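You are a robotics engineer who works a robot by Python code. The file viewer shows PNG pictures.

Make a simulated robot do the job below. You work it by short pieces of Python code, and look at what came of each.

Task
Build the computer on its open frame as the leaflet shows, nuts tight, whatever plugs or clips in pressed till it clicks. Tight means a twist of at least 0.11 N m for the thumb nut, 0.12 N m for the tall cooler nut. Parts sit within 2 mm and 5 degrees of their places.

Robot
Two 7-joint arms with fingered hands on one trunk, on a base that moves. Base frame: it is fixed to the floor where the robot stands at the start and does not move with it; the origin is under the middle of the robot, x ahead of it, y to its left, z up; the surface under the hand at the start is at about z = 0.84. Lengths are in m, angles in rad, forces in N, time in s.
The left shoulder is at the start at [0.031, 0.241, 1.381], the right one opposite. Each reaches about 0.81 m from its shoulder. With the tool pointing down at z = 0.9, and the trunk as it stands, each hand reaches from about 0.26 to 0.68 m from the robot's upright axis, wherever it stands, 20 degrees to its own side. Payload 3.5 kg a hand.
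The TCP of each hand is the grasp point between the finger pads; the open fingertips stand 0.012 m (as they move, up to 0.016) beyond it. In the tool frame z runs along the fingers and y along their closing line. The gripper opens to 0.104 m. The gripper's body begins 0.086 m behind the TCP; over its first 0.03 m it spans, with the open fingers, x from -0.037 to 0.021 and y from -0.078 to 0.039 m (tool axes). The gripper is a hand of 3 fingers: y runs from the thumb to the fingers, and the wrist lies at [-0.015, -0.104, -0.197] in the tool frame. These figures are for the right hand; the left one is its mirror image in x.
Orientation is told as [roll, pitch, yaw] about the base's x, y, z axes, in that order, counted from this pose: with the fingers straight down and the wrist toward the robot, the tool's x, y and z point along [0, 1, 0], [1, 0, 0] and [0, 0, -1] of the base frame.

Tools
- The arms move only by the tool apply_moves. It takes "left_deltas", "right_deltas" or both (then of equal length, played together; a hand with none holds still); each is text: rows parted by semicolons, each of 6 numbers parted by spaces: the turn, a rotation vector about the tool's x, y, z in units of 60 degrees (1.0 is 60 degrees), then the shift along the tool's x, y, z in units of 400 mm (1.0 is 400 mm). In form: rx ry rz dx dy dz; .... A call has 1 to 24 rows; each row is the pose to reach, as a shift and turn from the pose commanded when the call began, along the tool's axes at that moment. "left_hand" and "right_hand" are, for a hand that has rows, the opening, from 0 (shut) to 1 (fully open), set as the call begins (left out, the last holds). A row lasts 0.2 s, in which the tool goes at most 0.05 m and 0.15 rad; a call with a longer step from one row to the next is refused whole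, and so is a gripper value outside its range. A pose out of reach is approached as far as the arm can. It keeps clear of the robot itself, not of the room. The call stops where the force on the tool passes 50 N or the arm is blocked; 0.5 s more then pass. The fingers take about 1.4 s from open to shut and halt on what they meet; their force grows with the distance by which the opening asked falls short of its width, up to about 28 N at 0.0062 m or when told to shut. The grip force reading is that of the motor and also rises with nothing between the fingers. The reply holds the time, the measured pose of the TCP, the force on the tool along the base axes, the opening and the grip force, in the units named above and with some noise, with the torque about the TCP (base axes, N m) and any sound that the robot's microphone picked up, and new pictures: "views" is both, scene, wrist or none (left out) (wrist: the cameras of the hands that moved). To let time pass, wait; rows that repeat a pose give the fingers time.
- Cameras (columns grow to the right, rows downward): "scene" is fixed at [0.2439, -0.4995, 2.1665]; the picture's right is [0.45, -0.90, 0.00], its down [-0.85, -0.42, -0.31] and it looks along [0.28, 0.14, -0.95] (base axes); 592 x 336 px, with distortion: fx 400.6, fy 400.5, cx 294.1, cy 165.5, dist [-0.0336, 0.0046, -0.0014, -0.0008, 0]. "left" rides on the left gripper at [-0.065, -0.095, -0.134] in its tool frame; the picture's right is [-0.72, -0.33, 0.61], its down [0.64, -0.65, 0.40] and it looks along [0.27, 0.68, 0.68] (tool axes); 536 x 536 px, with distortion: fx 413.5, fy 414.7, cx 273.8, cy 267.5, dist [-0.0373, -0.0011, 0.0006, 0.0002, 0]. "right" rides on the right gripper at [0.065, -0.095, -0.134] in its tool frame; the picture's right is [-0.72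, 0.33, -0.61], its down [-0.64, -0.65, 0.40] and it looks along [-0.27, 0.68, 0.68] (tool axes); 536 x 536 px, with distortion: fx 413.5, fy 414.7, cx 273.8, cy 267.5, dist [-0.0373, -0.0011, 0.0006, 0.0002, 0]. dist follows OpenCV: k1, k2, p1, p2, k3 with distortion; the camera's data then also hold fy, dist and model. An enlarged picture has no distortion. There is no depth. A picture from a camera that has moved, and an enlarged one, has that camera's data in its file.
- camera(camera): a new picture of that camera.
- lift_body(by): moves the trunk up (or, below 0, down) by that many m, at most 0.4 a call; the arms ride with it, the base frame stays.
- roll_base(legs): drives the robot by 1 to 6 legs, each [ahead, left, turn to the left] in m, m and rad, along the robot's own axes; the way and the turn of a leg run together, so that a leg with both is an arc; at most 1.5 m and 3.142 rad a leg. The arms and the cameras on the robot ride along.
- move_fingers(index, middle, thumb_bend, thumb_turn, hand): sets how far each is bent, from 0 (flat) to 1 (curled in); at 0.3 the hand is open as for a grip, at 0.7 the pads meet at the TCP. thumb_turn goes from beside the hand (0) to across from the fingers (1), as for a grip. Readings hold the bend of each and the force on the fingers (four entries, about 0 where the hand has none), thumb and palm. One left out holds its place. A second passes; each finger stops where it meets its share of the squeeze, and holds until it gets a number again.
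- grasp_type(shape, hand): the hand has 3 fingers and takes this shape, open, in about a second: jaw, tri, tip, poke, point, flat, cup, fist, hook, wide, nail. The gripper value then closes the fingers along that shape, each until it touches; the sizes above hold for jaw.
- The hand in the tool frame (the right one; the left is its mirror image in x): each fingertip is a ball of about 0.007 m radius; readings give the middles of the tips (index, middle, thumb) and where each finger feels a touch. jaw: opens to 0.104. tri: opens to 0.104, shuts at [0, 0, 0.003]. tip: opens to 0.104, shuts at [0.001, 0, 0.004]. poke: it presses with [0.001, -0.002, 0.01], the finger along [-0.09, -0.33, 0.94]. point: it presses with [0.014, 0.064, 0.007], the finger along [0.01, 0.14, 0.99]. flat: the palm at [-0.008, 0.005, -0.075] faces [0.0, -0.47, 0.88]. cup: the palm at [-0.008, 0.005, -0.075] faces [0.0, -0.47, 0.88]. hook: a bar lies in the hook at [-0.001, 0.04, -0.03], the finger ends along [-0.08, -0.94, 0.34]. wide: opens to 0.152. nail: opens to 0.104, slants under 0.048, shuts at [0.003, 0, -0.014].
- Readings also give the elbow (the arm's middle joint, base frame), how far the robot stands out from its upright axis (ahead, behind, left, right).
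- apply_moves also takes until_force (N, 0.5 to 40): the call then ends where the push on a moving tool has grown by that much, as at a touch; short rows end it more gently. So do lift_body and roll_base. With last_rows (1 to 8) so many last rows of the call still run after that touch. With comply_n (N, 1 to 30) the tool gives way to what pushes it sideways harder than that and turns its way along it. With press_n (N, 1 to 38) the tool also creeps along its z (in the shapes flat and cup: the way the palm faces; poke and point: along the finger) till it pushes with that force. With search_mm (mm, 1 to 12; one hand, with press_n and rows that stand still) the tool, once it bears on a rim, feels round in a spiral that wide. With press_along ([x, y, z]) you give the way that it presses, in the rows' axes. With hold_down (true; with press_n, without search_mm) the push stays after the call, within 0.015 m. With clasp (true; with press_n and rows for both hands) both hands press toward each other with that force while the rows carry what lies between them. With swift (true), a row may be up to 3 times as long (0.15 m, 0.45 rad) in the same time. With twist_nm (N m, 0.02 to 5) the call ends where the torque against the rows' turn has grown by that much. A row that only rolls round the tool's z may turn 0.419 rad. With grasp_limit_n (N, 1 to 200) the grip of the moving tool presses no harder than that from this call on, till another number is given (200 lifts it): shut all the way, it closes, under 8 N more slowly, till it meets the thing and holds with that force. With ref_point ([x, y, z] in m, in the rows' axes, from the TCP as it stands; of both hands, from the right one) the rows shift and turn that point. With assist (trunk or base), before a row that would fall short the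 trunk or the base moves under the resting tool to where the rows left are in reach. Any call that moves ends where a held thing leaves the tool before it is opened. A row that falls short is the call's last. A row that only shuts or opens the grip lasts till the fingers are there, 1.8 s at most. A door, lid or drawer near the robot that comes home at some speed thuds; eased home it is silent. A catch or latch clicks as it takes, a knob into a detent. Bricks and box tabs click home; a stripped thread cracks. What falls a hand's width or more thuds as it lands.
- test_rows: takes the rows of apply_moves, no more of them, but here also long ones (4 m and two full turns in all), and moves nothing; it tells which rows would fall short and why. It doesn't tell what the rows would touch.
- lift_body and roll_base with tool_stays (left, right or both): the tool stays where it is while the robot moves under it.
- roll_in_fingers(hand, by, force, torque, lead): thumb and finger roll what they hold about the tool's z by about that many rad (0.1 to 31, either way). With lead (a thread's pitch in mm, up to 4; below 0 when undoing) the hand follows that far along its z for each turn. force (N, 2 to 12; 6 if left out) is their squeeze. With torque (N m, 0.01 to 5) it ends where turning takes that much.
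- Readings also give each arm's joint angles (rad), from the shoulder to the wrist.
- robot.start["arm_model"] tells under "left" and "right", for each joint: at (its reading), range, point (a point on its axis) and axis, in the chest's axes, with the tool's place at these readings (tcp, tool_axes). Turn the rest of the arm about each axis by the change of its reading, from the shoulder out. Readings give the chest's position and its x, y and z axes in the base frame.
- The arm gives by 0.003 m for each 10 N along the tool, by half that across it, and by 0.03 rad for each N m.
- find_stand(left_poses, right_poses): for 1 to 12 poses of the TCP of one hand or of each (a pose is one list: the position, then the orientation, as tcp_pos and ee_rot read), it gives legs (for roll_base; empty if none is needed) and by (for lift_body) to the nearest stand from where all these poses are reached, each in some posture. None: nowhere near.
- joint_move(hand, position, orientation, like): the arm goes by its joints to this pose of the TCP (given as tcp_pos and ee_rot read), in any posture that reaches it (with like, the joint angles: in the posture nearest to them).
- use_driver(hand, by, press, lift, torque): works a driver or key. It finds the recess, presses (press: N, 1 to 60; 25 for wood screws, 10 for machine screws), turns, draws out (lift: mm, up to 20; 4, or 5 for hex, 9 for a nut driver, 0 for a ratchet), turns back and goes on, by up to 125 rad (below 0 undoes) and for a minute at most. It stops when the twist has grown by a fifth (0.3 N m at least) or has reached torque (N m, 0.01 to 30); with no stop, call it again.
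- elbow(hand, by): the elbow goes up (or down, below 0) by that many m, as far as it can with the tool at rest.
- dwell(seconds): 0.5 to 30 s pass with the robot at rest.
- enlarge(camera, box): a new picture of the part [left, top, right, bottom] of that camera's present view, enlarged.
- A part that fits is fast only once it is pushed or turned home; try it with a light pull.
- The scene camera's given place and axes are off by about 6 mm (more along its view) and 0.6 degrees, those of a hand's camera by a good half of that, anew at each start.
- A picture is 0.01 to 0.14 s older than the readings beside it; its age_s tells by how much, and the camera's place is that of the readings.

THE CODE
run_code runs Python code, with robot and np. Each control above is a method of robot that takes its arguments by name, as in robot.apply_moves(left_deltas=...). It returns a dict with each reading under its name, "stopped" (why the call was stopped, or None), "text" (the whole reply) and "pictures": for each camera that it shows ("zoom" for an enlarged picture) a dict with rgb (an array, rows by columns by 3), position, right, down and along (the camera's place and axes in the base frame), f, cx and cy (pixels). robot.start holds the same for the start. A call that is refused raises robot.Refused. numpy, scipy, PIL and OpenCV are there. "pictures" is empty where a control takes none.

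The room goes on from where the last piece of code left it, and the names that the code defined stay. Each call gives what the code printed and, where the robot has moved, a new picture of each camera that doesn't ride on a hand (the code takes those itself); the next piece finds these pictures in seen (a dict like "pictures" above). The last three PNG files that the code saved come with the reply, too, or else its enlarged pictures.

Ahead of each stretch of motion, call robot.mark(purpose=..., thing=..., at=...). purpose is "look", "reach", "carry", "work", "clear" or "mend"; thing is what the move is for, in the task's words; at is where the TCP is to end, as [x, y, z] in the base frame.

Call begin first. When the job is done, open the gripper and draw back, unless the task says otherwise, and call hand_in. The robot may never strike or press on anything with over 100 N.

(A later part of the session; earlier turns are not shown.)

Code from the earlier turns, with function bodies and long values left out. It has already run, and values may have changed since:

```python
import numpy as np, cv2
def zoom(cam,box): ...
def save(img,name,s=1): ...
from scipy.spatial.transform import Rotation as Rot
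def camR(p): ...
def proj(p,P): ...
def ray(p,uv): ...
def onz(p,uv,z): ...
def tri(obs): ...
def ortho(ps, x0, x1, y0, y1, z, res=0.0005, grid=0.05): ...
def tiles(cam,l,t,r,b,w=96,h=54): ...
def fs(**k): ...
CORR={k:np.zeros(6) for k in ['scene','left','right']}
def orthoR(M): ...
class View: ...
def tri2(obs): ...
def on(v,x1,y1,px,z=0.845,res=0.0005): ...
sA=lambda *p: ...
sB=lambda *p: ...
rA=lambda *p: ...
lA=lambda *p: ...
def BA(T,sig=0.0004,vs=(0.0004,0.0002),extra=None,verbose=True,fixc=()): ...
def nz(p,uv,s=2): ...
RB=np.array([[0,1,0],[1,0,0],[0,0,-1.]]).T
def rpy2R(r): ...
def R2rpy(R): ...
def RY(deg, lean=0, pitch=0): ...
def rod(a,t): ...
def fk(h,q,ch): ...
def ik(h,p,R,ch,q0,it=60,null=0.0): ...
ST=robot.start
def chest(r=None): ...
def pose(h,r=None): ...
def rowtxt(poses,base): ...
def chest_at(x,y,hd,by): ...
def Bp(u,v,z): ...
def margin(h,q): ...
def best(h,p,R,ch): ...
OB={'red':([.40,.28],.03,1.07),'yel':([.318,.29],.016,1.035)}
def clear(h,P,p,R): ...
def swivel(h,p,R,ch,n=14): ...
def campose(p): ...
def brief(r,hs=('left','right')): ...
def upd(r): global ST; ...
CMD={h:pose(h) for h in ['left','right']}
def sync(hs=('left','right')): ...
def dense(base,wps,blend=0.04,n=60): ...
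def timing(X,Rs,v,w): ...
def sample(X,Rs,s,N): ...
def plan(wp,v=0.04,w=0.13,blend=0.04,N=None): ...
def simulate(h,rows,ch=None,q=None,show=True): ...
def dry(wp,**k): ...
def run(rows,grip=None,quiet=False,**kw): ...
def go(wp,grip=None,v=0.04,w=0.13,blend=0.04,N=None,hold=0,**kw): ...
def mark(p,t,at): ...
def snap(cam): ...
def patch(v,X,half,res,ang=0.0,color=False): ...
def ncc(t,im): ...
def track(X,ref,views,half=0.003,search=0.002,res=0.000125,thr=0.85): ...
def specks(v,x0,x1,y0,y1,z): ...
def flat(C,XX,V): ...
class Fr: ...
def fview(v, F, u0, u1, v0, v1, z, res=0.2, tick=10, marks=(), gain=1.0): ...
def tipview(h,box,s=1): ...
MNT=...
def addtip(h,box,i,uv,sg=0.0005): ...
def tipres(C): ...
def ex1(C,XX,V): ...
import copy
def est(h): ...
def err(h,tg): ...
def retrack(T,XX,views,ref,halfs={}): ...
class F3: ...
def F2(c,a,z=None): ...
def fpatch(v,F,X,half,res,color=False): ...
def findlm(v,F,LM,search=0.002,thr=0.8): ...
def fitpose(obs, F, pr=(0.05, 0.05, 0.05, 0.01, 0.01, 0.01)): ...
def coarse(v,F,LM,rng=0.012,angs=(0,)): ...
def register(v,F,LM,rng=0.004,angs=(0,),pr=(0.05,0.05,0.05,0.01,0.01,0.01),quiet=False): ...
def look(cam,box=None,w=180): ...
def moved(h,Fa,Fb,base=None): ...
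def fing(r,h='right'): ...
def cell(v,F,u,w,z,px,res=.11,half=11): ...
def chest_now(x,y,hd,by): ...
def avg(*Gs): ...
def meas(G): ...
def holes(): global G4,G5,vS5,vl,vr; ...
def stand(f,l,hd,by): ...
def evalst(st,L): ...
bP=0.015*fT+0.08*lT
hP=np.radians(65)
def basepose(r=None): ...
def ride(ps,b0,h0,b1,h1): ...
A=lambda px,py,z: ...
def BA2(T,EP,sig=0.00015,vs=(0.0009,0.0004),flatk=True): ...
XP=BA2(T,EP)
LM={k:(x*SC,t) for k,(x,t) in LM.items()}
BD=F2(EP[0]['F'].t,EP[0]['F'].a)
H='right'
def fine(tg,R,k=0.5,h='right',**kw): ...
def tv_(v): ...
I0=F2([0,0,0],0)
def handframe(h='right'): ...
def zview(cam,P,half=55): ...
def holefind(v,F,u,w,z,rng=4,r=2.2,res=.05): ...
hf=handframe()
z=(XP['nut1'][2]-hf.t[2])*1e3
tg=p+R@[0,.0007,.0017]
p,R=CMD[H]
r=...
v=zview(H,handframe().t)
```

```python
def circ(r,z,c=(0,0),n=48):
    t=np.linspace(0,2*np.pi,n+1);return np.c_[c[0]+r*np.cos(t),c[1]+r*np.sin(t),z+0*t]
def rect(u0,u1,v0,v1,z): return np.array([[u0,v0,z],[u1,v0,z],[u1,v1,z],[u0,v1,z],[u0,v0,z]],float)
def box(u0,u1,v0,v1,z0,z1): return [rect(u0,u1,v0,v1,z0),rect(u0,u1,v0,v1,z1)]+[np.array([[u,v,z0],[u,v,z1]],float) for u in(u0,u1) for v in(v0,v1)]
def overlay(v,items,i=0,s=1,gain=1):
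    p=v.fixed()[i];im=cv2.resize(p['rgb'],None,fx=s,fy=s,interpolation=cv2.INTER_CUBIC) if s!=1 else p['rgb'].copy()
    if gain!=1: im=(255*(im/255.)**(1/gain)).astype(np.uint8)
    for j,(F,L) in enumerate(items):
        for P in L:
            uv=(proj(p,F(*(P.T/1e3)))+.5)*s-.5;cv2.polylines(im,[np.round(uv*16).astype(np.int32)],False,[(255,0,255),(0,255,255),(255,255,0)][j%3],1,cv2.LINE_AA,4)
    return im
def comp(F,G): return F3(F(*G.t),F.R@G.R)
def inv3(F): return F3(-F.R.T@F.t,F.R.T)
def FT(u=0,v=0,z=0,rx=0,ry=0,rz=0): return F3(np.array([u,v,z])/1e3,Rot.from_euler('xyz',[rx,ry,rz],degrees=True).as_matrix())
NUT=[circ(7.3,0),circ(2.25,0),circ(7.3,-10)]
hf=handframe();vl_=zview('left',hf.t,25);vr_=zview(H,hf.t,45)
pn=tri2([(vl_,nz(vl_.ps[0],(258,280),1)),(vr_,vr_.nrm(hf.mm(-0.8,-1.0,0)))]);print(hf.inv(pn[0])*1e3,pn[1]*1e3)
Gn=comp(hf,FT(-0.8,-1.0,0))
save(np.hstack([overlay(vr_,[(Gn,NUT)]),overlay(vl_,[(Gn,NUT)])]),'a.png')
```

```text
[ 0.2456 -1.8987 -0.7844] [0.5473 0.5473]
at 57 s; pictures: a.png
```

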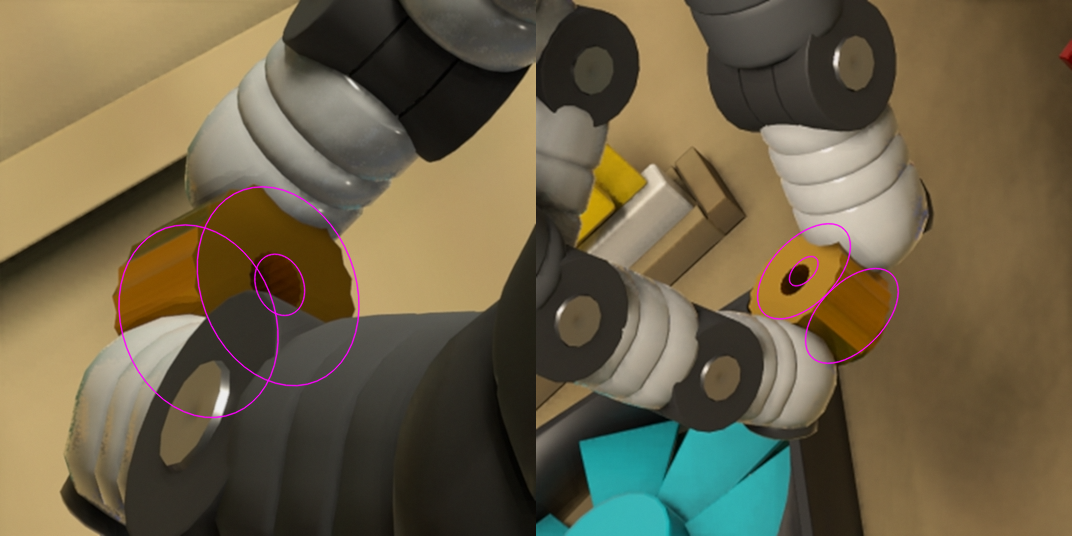

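```python
def legto(b1,h1):
    b0,h0=basepose();th=h1-h0;d=Rot.from_euler('z',-h0).as_matrix()@(b1-b0)
    V=np.eye(2) if abs(th)<1e-4 else np.array([[np.sin(th),np.cos(th)-1],[1-np.cos(th),np.sin(th)]])/th
    return list(np.linalg.solve(V,d[:2]))+[th]
def sweep(leg):
    b0,h0=basepose();ch=chest();o={h:[] for h in CMD}
    for s in np.linspace(0.01,1,21):
        th=leg[2]*s+1e-9;V=np.array([[np.sin(th),np.cos(th)-1],[1-np.cos(th),np.sin(th)]])/th
        b=b0+Rot.from_euler('z',h0).as_matrix()@np.r_[V@np.array(leg[:2])*s,0];c2=ride(ch,b0,h0,b,h0+th)
        for h in CMD:
            x,R,P,_=fk(h,ST[h+'_joint angles'],c2);c=clear(h,P,x,R)
            for t in ST[h+'_fingertips']:
                y=x+R@t
                for k,(cc,rr,top) in OB.items(): c=min(c,(np.hypot(max(np.linalg.norm(y[:2]-cc)-rr,0),max(y[2]-top,0))-.01,k+'tip'))
            o[h].append(c+(round(s,2),x))
    for h in o: print(h,min(o[h],key=lambda a:a[0]),'end',o[h][-1][3])
leg=legto(bP,hP);print(leg);sweep(leg)
```

```text
[np.float64(-0.0378865262469456), np.float64(-0.10971745027003971), np.float64(0.945423705382983)]
left (np.float64(0.0531626639533267), 'redtip', np.float64(0.16), array([0.4168, 0.2183, 1.1549])) end [0.2826 0.4404 1.1549]
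right (np.float64(0.09932643629116339), 'red', np.float64(1.0), array([0.5922, 0.3121, 0.9496])) end [0.5922 0.3121 0.9496]
at 57 s; pictures: none, as the robot has not moved
```

```python
mark('carry','thumb nut',BD.mm(98,98,12))
r=upd(robot.roll_base(legs=[[float(x) for x in leg]]));brief(r);fing(r);print(basepose())
for h in CMD: CMD[h]=est(h)
def handpose(F): return F.t,F.R@RB
def place_pose(Gpart,inhand): return handpose(comp(Gpart,inv3(inhand)))
IH=FT(-0.8,-0.8,-0.2)
tg=place_pose(comp(BD,FT(98,98,10+7.5+14,rz=85)),IH)
wp={H:[(tg[0]+[0,0,.03],tg[1]),tg]};dry(wp)
save(np.hstack([snap('left')['rgb'],snap('right')['rgb']]),'a.png')
```

```text
t 60.1 stopped None {}
  left [0.2815 0.4396 1.1549] [ -0.2 -14.3 -26.5] F [0.5, 0.2, 0.5] T [-0.02, 0.02, 0.01] w 0.097 g 0.0 el [-0.0591, 0.499, 1.1399]
  right [0.5924 0.3164 0.9485] [-0.1 -0.1 94.7] F [0.8, -0.3, -0.4] T [0.01, 0.01, -0.03] w 0.0066 g 8.8 el [0.4986, -0.0234, 1.0588]
    [0.65, 1.0, 0.67, 1.0] [[0.0008, 0.0106, 0.0053], [-0.0093, -0.0019, -0.0586], [0.0001, -0.0122, 0.0033]] [9.1, 0.1, 0.0, 0.1, 9.1, 0.0] [[0.0013, 0.0071, 0.0043], None, [0.0003, -0.0073, 0.0025]]
(array([0.0034, 0.0791, 0.    ]), np.float64(1.1448266242572895))
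right rows 6 err 0.0001 margin 0.40 clear 0.043 bask row 5 elbow [0.5084 0.1135 1.0843] q [ 0.9   0.77 -0.21  0.85  1.19 -1.27 -0.92]
every row is in reach
at 60 s; pictures: scene, a.png
```

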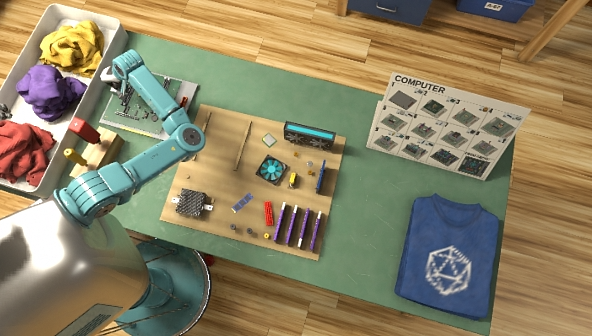

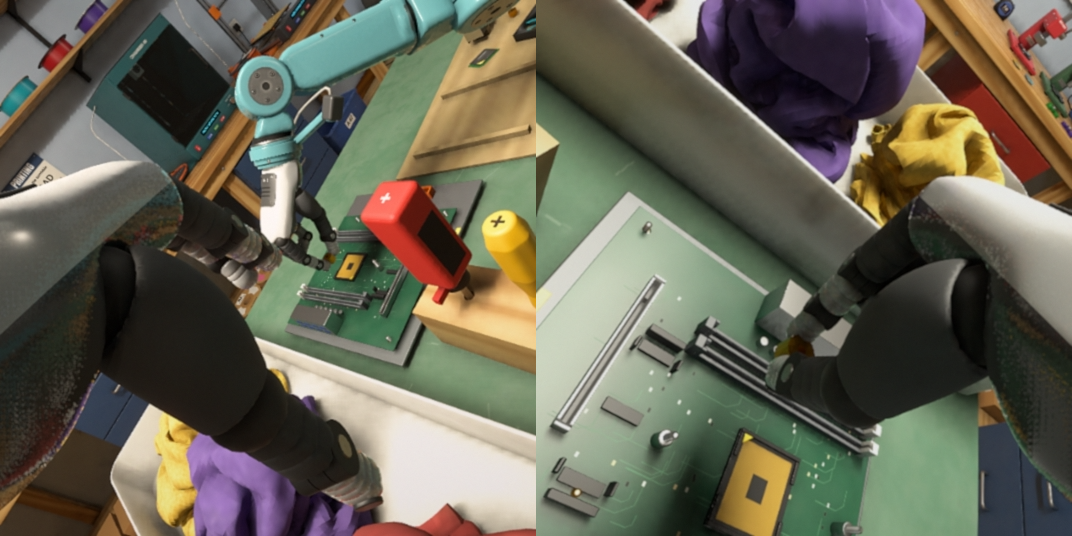

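```python
def lockview(v,rng=0.005,quiet=False):
    # put the view's pose where the board's marks say it is
    v.d=np.zeros(6);Gv,o=register(v,BD,LM,rng,(0,),pr=(.002,.002,.002,.0015,.0015,.0015),quiet=True)
    Gv,r_=fitpose([(v,o)],BD,pr=(.002,.002,.002,.0015,.0015,.0015))
    pos,R=v.pose();pos2=BD(*Gv.inv(pos));R2=R@Gv.R@BD.R.T
    v.d=np.r_[Rot.from_matrix(R2@v.R0.T).as_rotvec(),v.R0@(pos2-v.pos0)]-CORR[v.cam]
    if not quiet: print(' lock',v.cam,'n',(r_<3e-4).sum(),'/',len(r_),'med %.3f'%(np.median(r_)*1e3),'board off',BD.inv(Gv.t).round(4)*1e3,round(Gv.a-BD.a,2))
    v.lm=o;return v
def handfrom(v):
    # hand frame (u=fingers, v=left, z up) from a locked view
    pos,R=v.pose();p0,R0=tv_(v).pose();Rh=R.T@R0;return F3(pos-Rh@p0,Rh)
vB1=lockview(look(H,(0,170,420,536),130));vB2=lockview(View('left',tiles('left',280,170,490,370,w=80,h=80)))
r=go(wp,v=.03,hold=1);fing(r)
v=lockview(look(H,(0,170,340,536),130));hf=handfrom(v);print('nut in board',BD.inv(comp(hf,IH).t)*1e3, comp(inv3(BD),hf))
STUD=[circ(1.9,0),circ(1.9,5.6)]
a=zview(H,hf.t-[0,0,.012],55);a.d=v.d;b=zview('left',hf.t-[0,0,.012],25);b.d=vB2.d
it=[(comp(hf,IH),NUT),(comp(BD,FT(98,98,0)),STUD)]
save(np.hstack([overlay(a,it),overlay(b,it)]),'a.png');save(snap(H),'b.png')
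```

```text
lock right n 15 / 15 med 0.026 board off [ 1.8  0.9 -0.1] -0.09
 lock left n 15 / 15 med 0.027 board off [ 1.  -0.9 -1. ] -0.04
t 62.1 stopped None {}
  right [0.6931 0.3988 0.8958] [-0.1  0.  95.5] F [-0.7, -0.2, -0.2] T [-0.01, -0.01, 0.02] w 0.0066 g 8.3 el [0.5087, 0.1106, 1.0794]
    [0.65, 1.0, 0.67, 1.0] [[0.0008, 0.0106, 0.0053], [-0.0093, -0.0019, -0.0586], [0.0001, -0.0122, 0.0033]] [8.9, 0.0, 0.0, 0.1, 9.1, 0.0] [[0.0013, 0.0085, 0.0035], None, [0.0002, -0.0072, 0.0035]]
 lock right n 6 / 6 med 0.014 board off [ 1.1 -1.2  0.4] 0.02
nut in board [95.2944 95.7935 33.0455] F3 t=[94.56 96.66 33.24] rpy=[-0.12 -0.03 85.22]
at 62 s; pictures: scene, a.png, b.png
```

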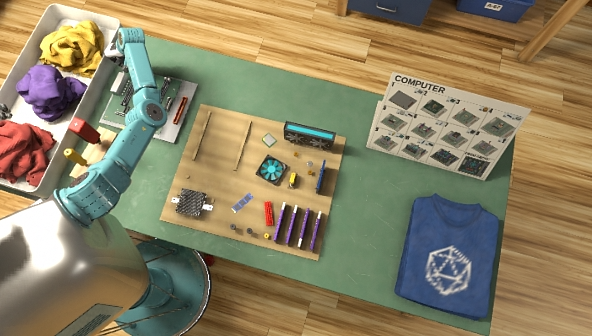

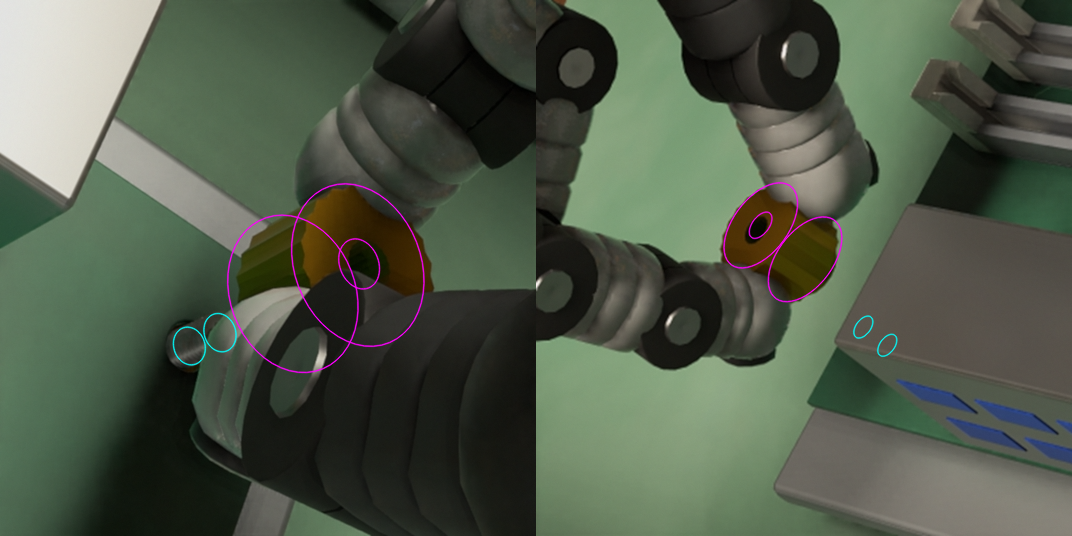

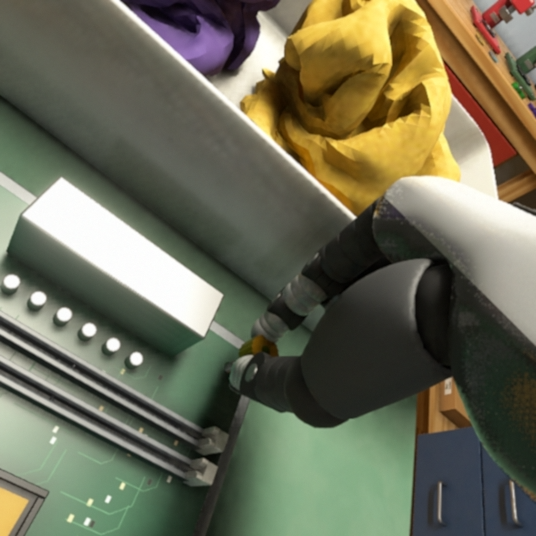

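```python
IH=FT(-0.8,-1.15,0)
def corr(hf,IH,Gt,h='right'):
    # commanded pose that takes the part from where it is to Gt
    return moved(h,comp(hf,IH),Gt)
def see(box=(0,170,340,536),w=130,quiet=False):
    v=lockview(look(H,box,w),quiet=quiet);return v,handfrom(v)
def show(v,hf,it,P=None,half=55,hl=25,name='a.png',gain=1):
    P=hf.t-[0,0,.008] if P is None else P
    a=zview(H,P,half);a.d=v.d;b=zview('left',P,hl)
    if not np.allclose(b.pos0,LV[0].pos0,atol=1e-6) or True:
        pos,R=LV[0].pose();b.pos0=LV[0].pos0;b.R0=LV[0].R0;b.d=LV[0].d
    save(np.hstack([overlay(a,it,gain=gain),overlay(b,it,gain=gain)]),name);return a,b
LV=[vB2]
def leftlock(): LV[0]=lockview(View('left',tiles('left',280,170,490,370,w=80,h=80)))
def inB(hf,IH): return comp(inv3(BD),comp(hf,IH))
S=(97.8,98.1)
Gt=comp(BD,FT(*S,19.5,rz=inB(hf,IH).a))
tg=corr(hf,IH,Gt);r=go({H:[(tg[0]+[0,0,.005],tg[1]),tg]},v=.006,hold=2)
v,hf=see();print(inB(hf,IH));leftlock()
show(v,hf,[(comp(hf,IH),NUT),(comp(BD,FT(*S,0)),STUD)]);
```

```text
t 63.4 stopped None {}
  right [0.6952 0.4022 0.8825] [-0.2 -0.1 95.3] F [0.5, -0.9, 2.5] T [-0.05, -0.03, 0.03] w 0.0069 g 8.7 el [0.5068, 0.1173, 1.0801]
 lock right n 4 / 4 med 0.017 board off [ 0.6 -0.2 -0.1] 0.01
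F3 t=[99.31 99.33 20.08] rpy=[-0.12 -0.15 85.08]
 lock left n 16 / 16 med 0.031 board off [ 0.8 -0.8 -1. ] -0.04
at 63 s; pictures: scene, a.png
```

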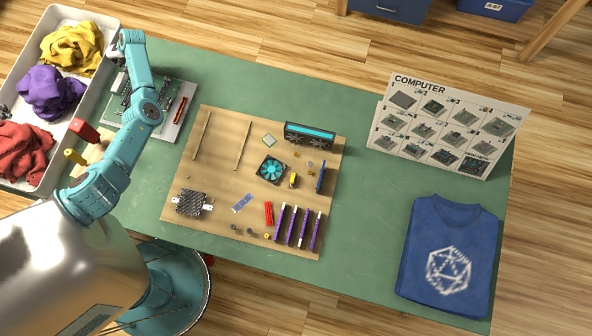

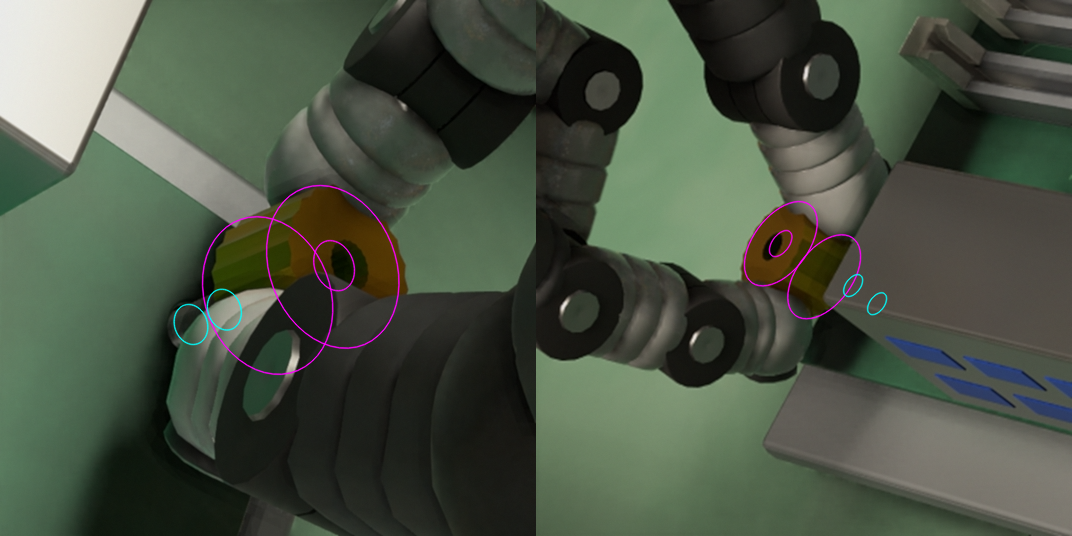

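```python
fing(r);print(r.get('right_mean force'));err(H,CMD[H])
print([ (k,r[k]) for k in r if 'sound' in k or 'hear' in k]); print(r['text'][-400:])
ims=[]
for u,w in [(-98,98),(-98,-98),(70,-98)]:
    P=BD.mm(u,w,4);b=zview('left',P,12);b.pos0,b.R0,b.d=LV[0].pos0,LV[0].R0,LV[0].d
    ims.append(overlay(b,[(comp(BD,FT(u,w,0)),[circ(1.9,0),circ(1.9,5.6),np.array([[0,0,0],[0,0,10.]])])])[118:418,118:418])
save(np.hstack(ims),'a.png')
save(overlay(vB1,[(comp(BD,FT(-98,98,0)),[circ(1.9,0),circ(1.9,5.6)])],i=int(np.argmax([min(*(lambda uv:(uv[0],uv[1],536-uv[0],536-uv[1]))(proj(p,BD.mm(-98,98,3))))*(p['f']>500) for p in vB1.fixed()])),s=2),'b.png')
```

```text
[0.65, 1.0, 0.66, 1.0] [[0.0008, 0.0106, 0.0053], [-0.0093, -0.0019, -0.0586], [0.0001, -0.0122, 0.0033]] [8.8, 0.0, 0.0, 0.0, 9.9, 0.1] [[0.0011, 0.0073, 0.0045], None, [0.0002, -0.0075, 0.0032]]
[0.38, -0.95, 3.24]
  err right [-0.2 -1.6  1.6  2.8 -4.9  2.4]
[]
7, 0.791, 1.171, -1.246, -0.972]
right_elbow: [0.5068, 0.1173, 1.0801]
right joints allow a turn about the tool's z of: [2.443, -0.175]
trunk travel left (down, up): [-0.316, 0.438]
robot x, y, heading: [0.0027, 0.0834, 1.143]
stands out: [0.625, 0.24, 0.307, 0.618]
chest position: [0.0215, 0.1189, 1.2231]
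chest axes: [[0.4102, 0.9048, -0.1143], [-0.9108, 0.4128, -0.0002], [0.047, 0.1041, 0.9935]]
at 63 s; pictures: a.png, b.png
```

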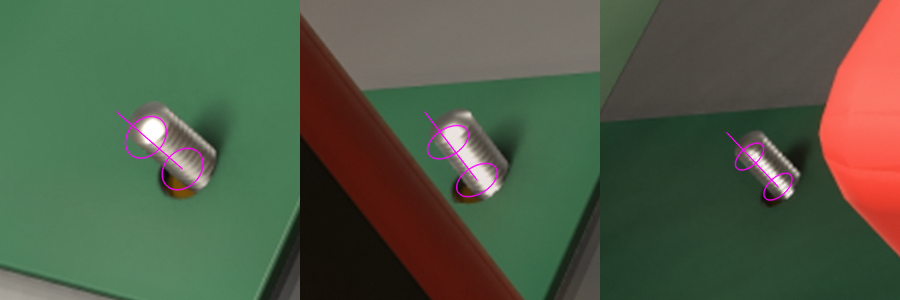

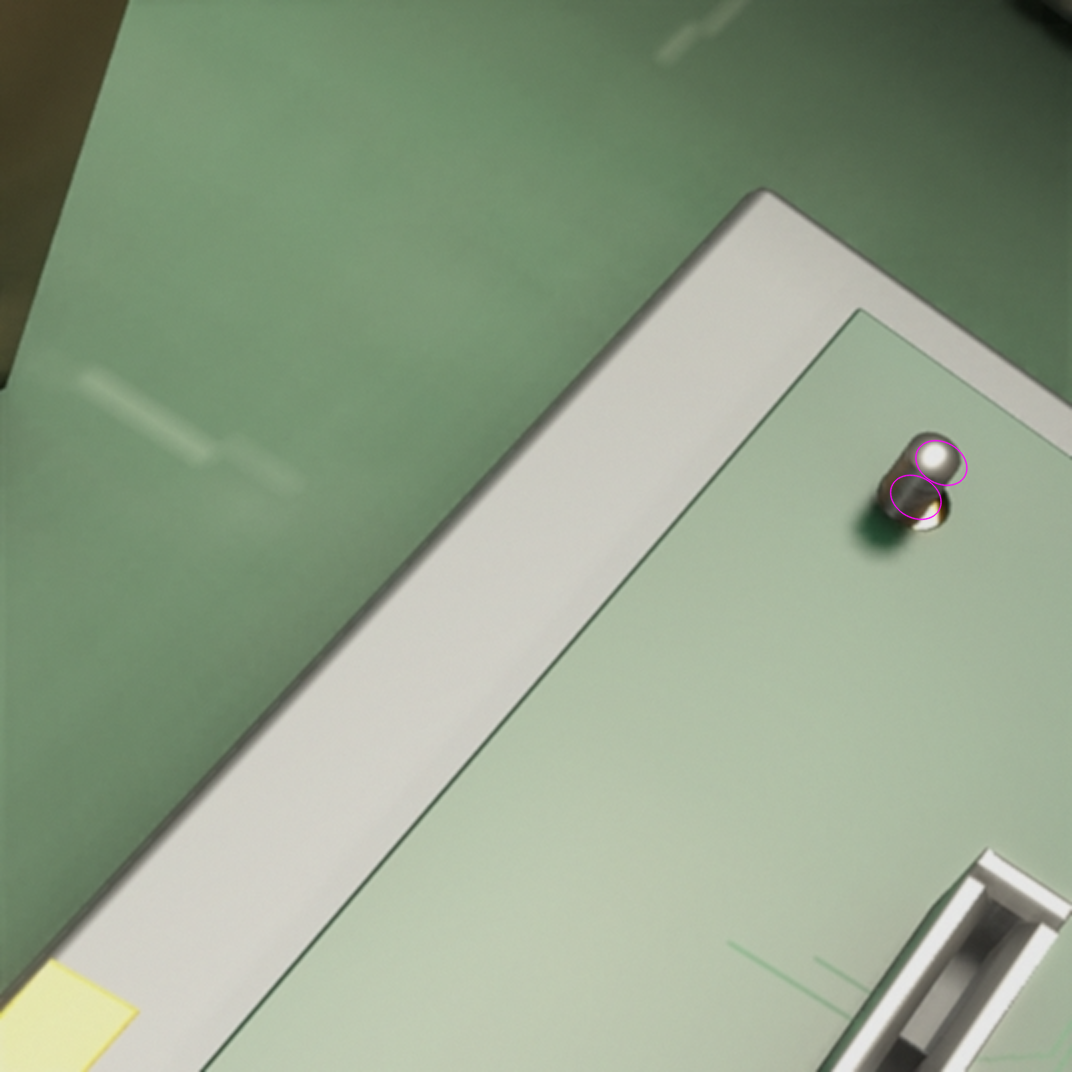

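```python
S=(97.7,97.5);IH=FT(-0.8,-1.3,0.2)
cur=inB(hf,IH);print(cur);d=BD.R@np.array([S[0]/1e3-cur.t[0],S[1]/1e3-cur.t[1],0])
p,R=CMD[H]
rows=[(p+d*.5+[0,0,.0015],R),(p+d+[0,0,.0018],R),(p+d+[0,0,.001],R)]+[(p+d-[0,0,z],R) for z in (0,.001,.002)]
r=run({H:rows+[rows[-1]]*2});fing(r);print(r.get('right_mean force'))
v,hf=see();print(inB(hf,IH))
show(v,hf,[(comp(hf,IH),NUT),(comp(BD,FT(*S,0)),STUD)]);
```

```text
F3 t=[99.46 99.31 20.28] rpy=[-0.12 -0.15 85.08]
t 65.1 stopped None {}
  right [0.6958 0.403  0.8806] [-0.2 -0.1 95.3] F [0.6, 0.6, 6.1] T [-0.02, 0.0, 0.01] w 0.007 g 9.0 el [0.5068, 0.1173, 1.0801]
    [0.65, 1.0, 0.66, 1.0] [[0.0008, 0.0106, 0.0053], [-0.0093, -0.0019, -0.0586], [0.0001, -0.0122, 0.0033]] [9.4, 0.0, 0.0, 0.0, 10.4, 0.1] [[-0.0004, 0.007, 0.0049], None, [0.0005, -0.0063, 0.0033]]
[0.33, 0.06, 6.34]
 lock right n 4 / 4 med 0.023 board off [ 0.4 -0.7 -1.3] 0.01
F3 t=[98.92 99.18 18.83] rpy=[-0.12 -0.11 85.09]
at 65 s; pictures: scene, a.png
```

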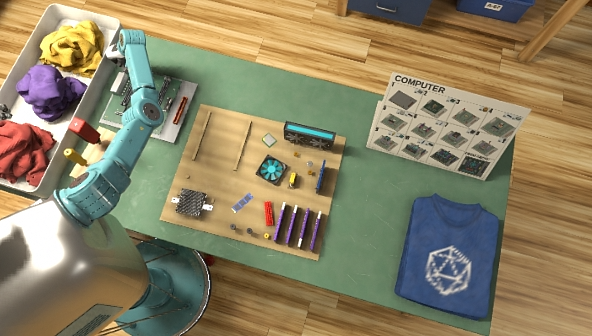

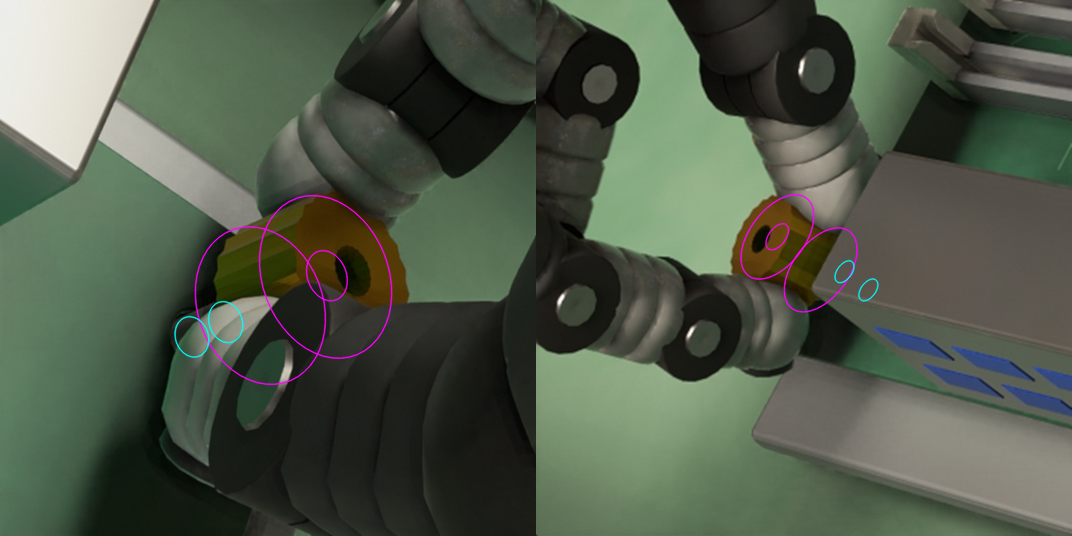

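```python
mark('mend','thumb nut',BD.mm(*S,22))
p,R=CMD[H];d=BD.R@np.array([-.0007,-.001,0])
r=run({H:[(p+[0,0,.003],R)]+[(p+d+[0,0,.0065],R)]*3});fing(r);print(r.get('right_mean force'));err(H,CMD[H])
v,hf=see();print(inB(hf,IH))
show(v,hf,[(comp(hf,IH),NUT),(comp(BD,FT(*S,0)),STUD)],half=45,hl=18);
```

```text
t 66.0 stopped None {}
  right [0.6938 0.3992 0.8842] [-0.2  0.1 95.3] F [0.1, 0.4, -0.8] T [-0.01, 0.0, -0.01] w 0.0078 g 8.9 el [0.5054, 0.1195, 1.0824]
    [0.65, 1.0, 0.66, 1.0] [[0.0008, 0.0106, 0.0053], [-0.0093, -0.0019, -0.0586], [0.0004, -0.0123, 0.0017]] [8.6, 0.0, 0.0, 0.0, 8.5, 0.0] [[0.0007, 0.0061, 0.0038], None, [0.0013, -0.0074, 0.0027]]
[-0.13, -0.04, -0.03]
  err right [ 0.8 -1.4 -0.8 -0.1 -3.9  2.7]
 lock right n 5 / 5 med 0.026 board off [ 1.  -1.   0.4] -0.02
F3 t=[97.84 97.27 22.2 ] rpy=[-0.02  0.05 85.15]
at 66 s; pictures: scene, a.png
```

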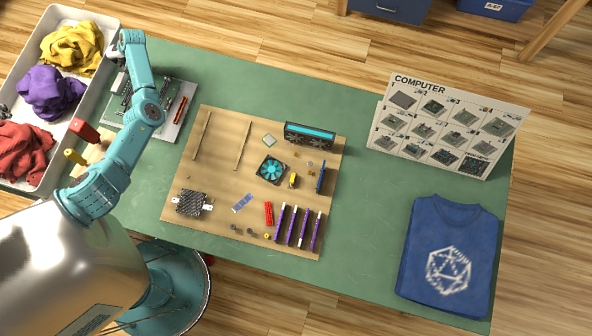

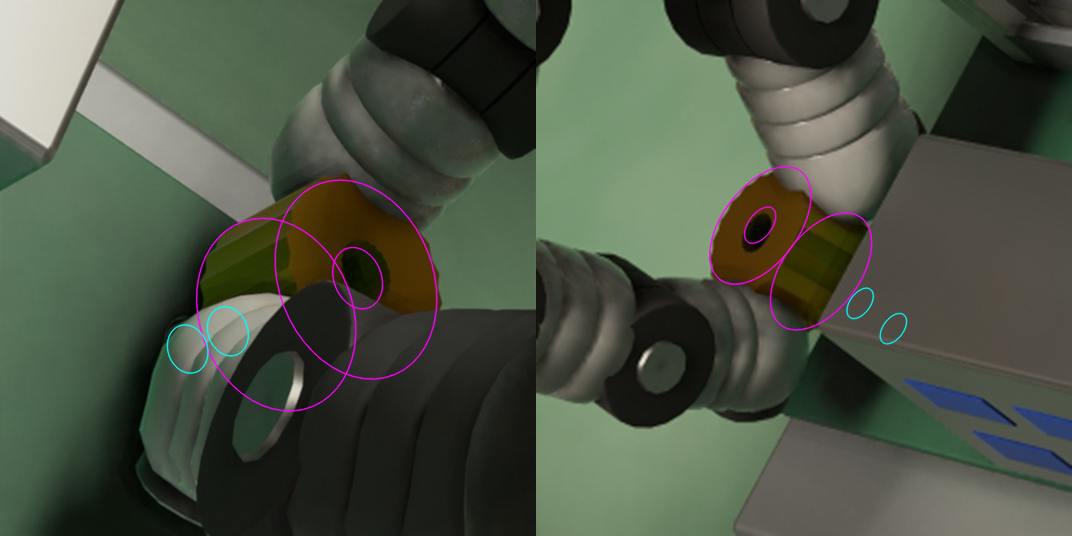

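```python
mark('carry','thumb nut',BD.mm(*S,19))
IH=FT(-0.6,-1.5,0.4)
p,R=CMD[H]
r=run({H:[(p-[0,0,z],R) for z in (.0015,.003,.004,.004,.004)]});fing(r);print(r.get('right_mean force'));err(H,CMD[H])
v,hf=see();print(inB(hf,IH))
show(v,hf,[(comp(hf,IH),NUT),(comp(BD,FT(*S,0)),STUD)],half=45,hl=18);
```

```text
t 67.1 stopped None {}
  right [0.6934 0.4014 0.8811] [-0.2  0.1 95.3] F [0.5, -0.4, -1.0] T [-0.01, -0.04, -0.02] w 0.0078 g 9.0 el [0.5024, 0.1172, 1.0793]
    [0.65, 1.0, 0.66, 1.0] [[0.0008, 0.0106, 0.0053], [-0.0093, -0.0019, -0.0586], [0.0004, -0.0123, 0.0017]] [8.5, 0.1, 0.1, 0.0, 8.5, 0.0] [[0.0006, 0.0068, 0.004], None, [0.0008, -0.0073, 0.0032]]
[-0.57, 0.05, -0.09]
  err right [ 0.1  0.6 -0.8  0.4 -4.7  2.8]
 lock right n 4 / 4 med 0.036 board off [ 1.1  0.2 -0.9] 0.01
F3 t=[97.4  98.34 18.76] rpy=[-0.07  0.01 85.13]
at 67 s; pictures: scene, a.png
```

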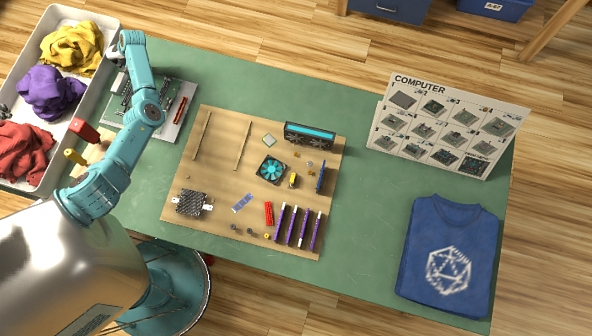

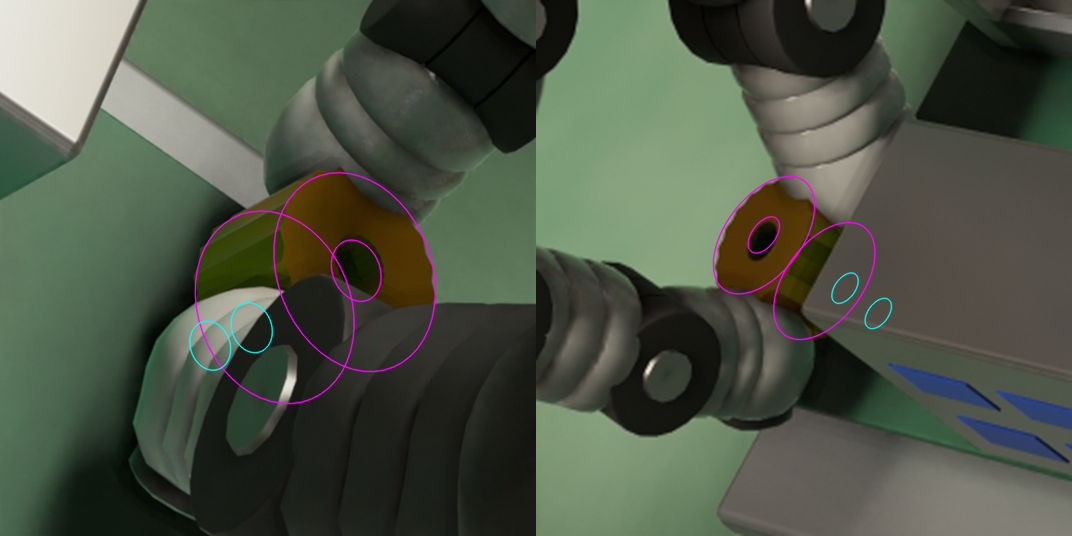

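```python
p,R=CMD[H];d=BD.R@np.array([0.0002,-.0005,0])
r=run({H:[(p+d-[0,0,z],R) for z in (.001,.002,.003,.004,.005)]},until_force=2.5);fing(r);err(H,CMD[H])
v,hf=see();print(inB(hf,IH))
show(v,hf,[(comp(hf,IH),NUT),(comp(BD,FT(*S,0)),STUD)],half=45,hl=18);
```

```text
t 68.8 stopped stopped in row 5 (right hand): the force on the tool changed by as much as was asked; the commanded pose now lies on the row's line, as far along as the tool got {}
  right [0.694  0.3994 0.8776] [-0.2  0.1 95.3] F [-1.1, -0.2, -0.1] T [0.02, 0.0, -0.02] w 0.0062 g 9.6 el [0.5062, 0.1149, 1.0783]
    [0.65, 1.0, 0.67, 1.0] [[0.0008, 0.0106, 0.0053], [-0.0093, -0.0019, -0.0586], [0.0001, -0.0131, 0.0031]] [8.8, 0.1, 0.0, 0.0, 9.0, 0.1] [[0.0009, 0.0065, 0.005], None, [-0.0007, -0.0067, 0.0035]]
  err right [-0.7  0.3  0.1  1.   2.5 -1.1]
 lock right n 4 / 4 med 0.033 board off [ 0.1 -0.5 -1.2] -0.02
F3 t=[97.21 97.5  15.99] rpy=[ 0.04 -0.08 85.07]
at 69 s; pictures: scene, a.png
```

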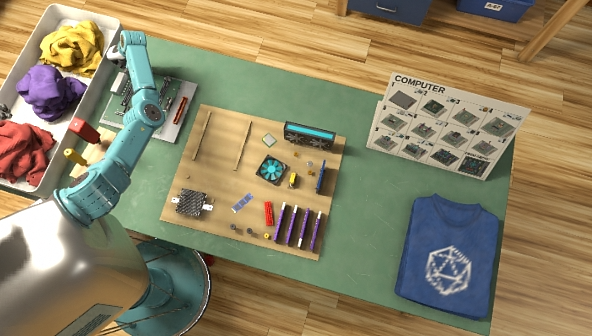

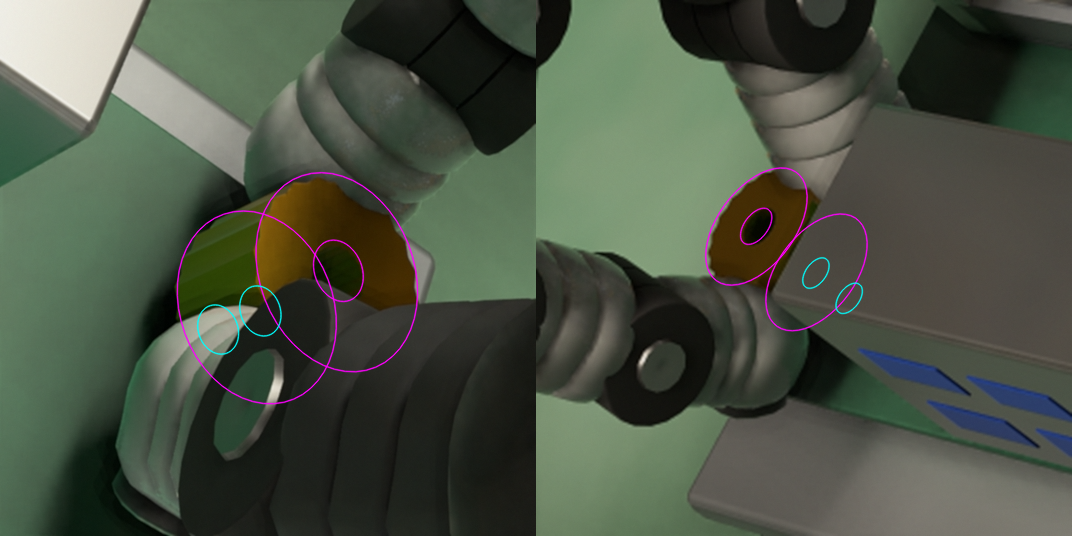

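```python
mark('work','thumb nut',BD.mm(*S,13))
def roll(**k):
    r=upd(robot.roll_in_fingers(hand=H,**k));CMD[H]=est(H);brief(r,[H]);fing(r)
    known=('time','left','right_','trunk','robot x','stands','chest','right joints')
    print([l for l in r['text'].split('\n') if not l.startswith(known)]);return r
r=roll(by=6.3,lead=0.7,torque=0.15)
v,hf=see();print(inB(hf,I0))
show(v,hf,[(comp(BD,FT(*S,16)),NUT)],half=45,hl=18);
```

```text
t 87.4 stopped None {}
  right [0.6935 0.4007 0.8767] [-0.2  0.1 95.3] F [-0.4, -0.1, 0.2] T [0.03, 0.02, 0.0] w 0.0127 g 0.0 el [0.5041, 0.1171, 1.0781]
    [0.64, 0.96, 0.66, 1.0] [[0.0042, 0.0151, 0.0044], [-0.0083, -0.0026, -0.0506], [-0.004, -0.0164, 0.0029]] [0.0, 0.0, 0.1, 0.1, 0.0, 0.0] None
['fingers rolled: 6.37', 'strokes: 9']
 lock right n 5 / 5 med 0.078 board off [ 0.7 -0.2 -1. ] -0.01
F3 t=[96.55 97.91 14.48] rpy=[-0.07 -0.01 85.12]
at 87 s; pictures: scene, a.png
```

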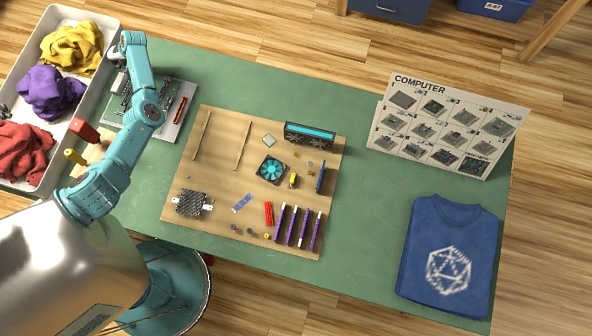

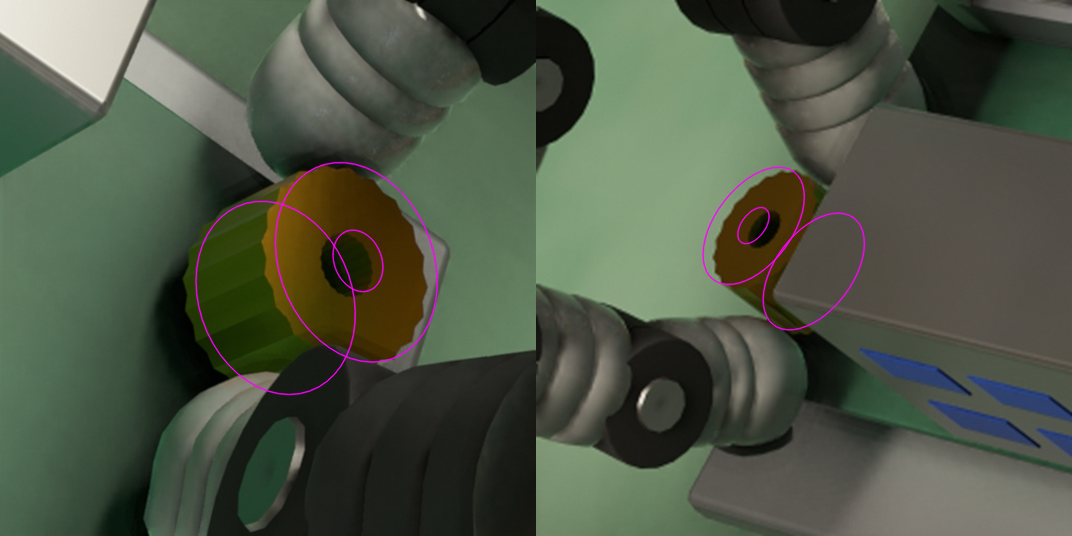

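```python
r=roll(by=20,lead=0.7,torque=0.15)
v,hf=see();print(inB(hf,I0))
show(v,hf,[(comp(BD,FT(*S,13)),NUT)],half=45,hl=18);
```

```text
t 161.2 stopped the twist at the wrist rose to the torque asked for {}
  right [0.696  0.3976 0.8745] [ 0.5  0.9 38.5] F [-0.2, -8.7, 2.7] T [0.12, 0.02, 0.22] w 0.0377 g 0.1 el [0.4837, 0.0871, 1.036]
    [0.55, 0.93, 0.56, 1.0] [[-0.0004, 0.0262, 0.0045], [-0.0092, -0.004, -0.0469], [0.0002, -0.0249, 0.0028]] [0.0, 0.1, 0.0, 0.0, 10.0, 0.1] [None, None, [0.0051, -0.0314, -0.0185]]
['fingers rolled: 19.495', 'strokes: 25', 'stopped: the twist at the wrist rose to the torque asked for']
Traceback (most recent call last):
  File "code28", line 71, in register
    o=findlm(v,G,LM,s);G,r=fitpose([(v,o)],G,pr)
                           ~~~~~~~^^^^^^^^^^^^^^
  File "code28", line 53, in fitpose
    s=least_squares(res,np.zeros(6),x_scale=1e-3);r=np.linalg.norm(e(s.x),axis=1)
  File "code28", line 51, in res
    r=e(d)/1e-4;r=r/(1+(r**2).sum(1,keepdims=True)/4)**.4
      ~^^^
  File "code28", line 49, in e
    return np.vstack(o)
           ~~~~~~~~~^^^
ValueError: need at least one array to concatenate
at 161 s; pictures: scene, 928_zoom.png, 929_zoom.png, 930_zoom.png
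```

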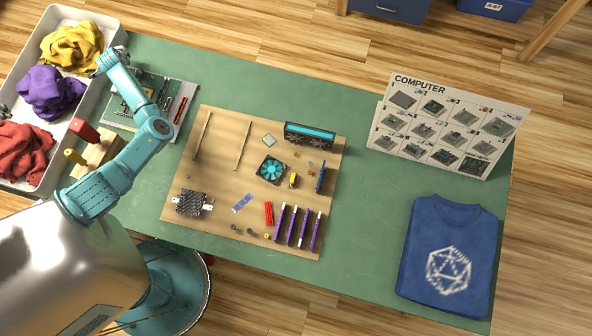

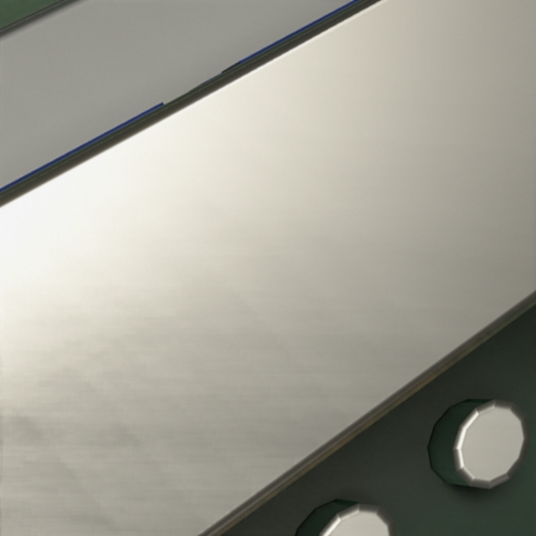

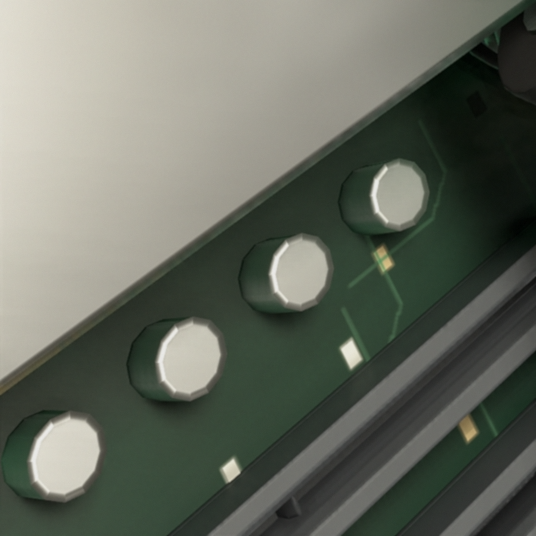

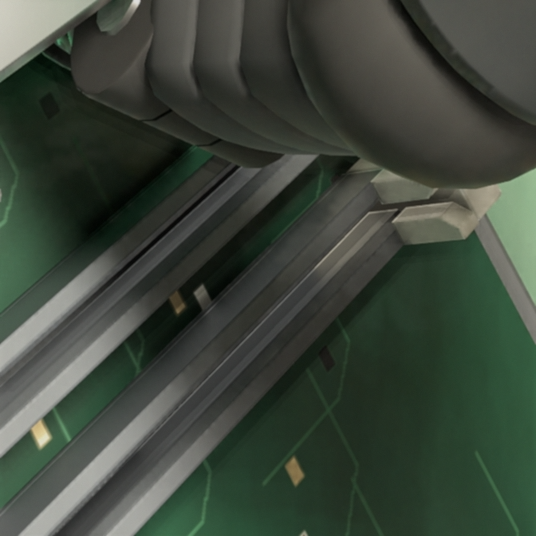

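```python
mark('mend','thumb nut',BD.mm(*S,13))
save(np.hstack([snap('left')['rgb'],snap('right')['rgb']]),'b.png')
tg=place_pose(comp(BD,FT(*S,13,rz=88)),FT(-.6,0,0))
tg=(tg[0]+[0.0005,-.0004,.0000],tg[1]);dry({H:[tg]})
r=go({H:[tg]},hold=2);fing(r)
v,hf=see();print(inB(hf,I0))
show(v,hf,[(comp(BD,FT(*S,13)),NUT)],half=45,hl=18);
```

```text
right rows 10 err 0.0000 margin 0.26 clear 0.037 bask row 0 elbow [0.5058 0.1252 1.09  ] q [ 0.95  0.74 -0.25  0.71  1.22 -1.25 -1.06]
every row is in reach
t 164.1 stopped None {}
  right [0.6944 0.4009 0.8753] [-0.2 -0.3 98. ] F [-0.3, 1.9, 0.1] T [-0.04, -0.02, -0.02] w 0.0373 g 0.0 el [0.5082, 0.1237, 1.0852]
    [0.55, 0.93, 0.56, 1.0] [[-0.0004, 0.0262, 0.0045], [-0.0092, -0.004, -0.0469], [0.0002, -0.0249, 0.0028]] [0.0, 0.1, 0.0, 0.0, 1.4, 0.0] [None, None, [-0.0008, -0.0348, -0.0034]]
 lock right n 6 / 6 med 0.021 board off [ 1.8 -1.6 -0.2] 0.0
F3 t=[97.2  98.78 13.35] rpy=[-0.16 -0.11 87.82]
at 164 s; pictures: scene, b.png, a.png
```

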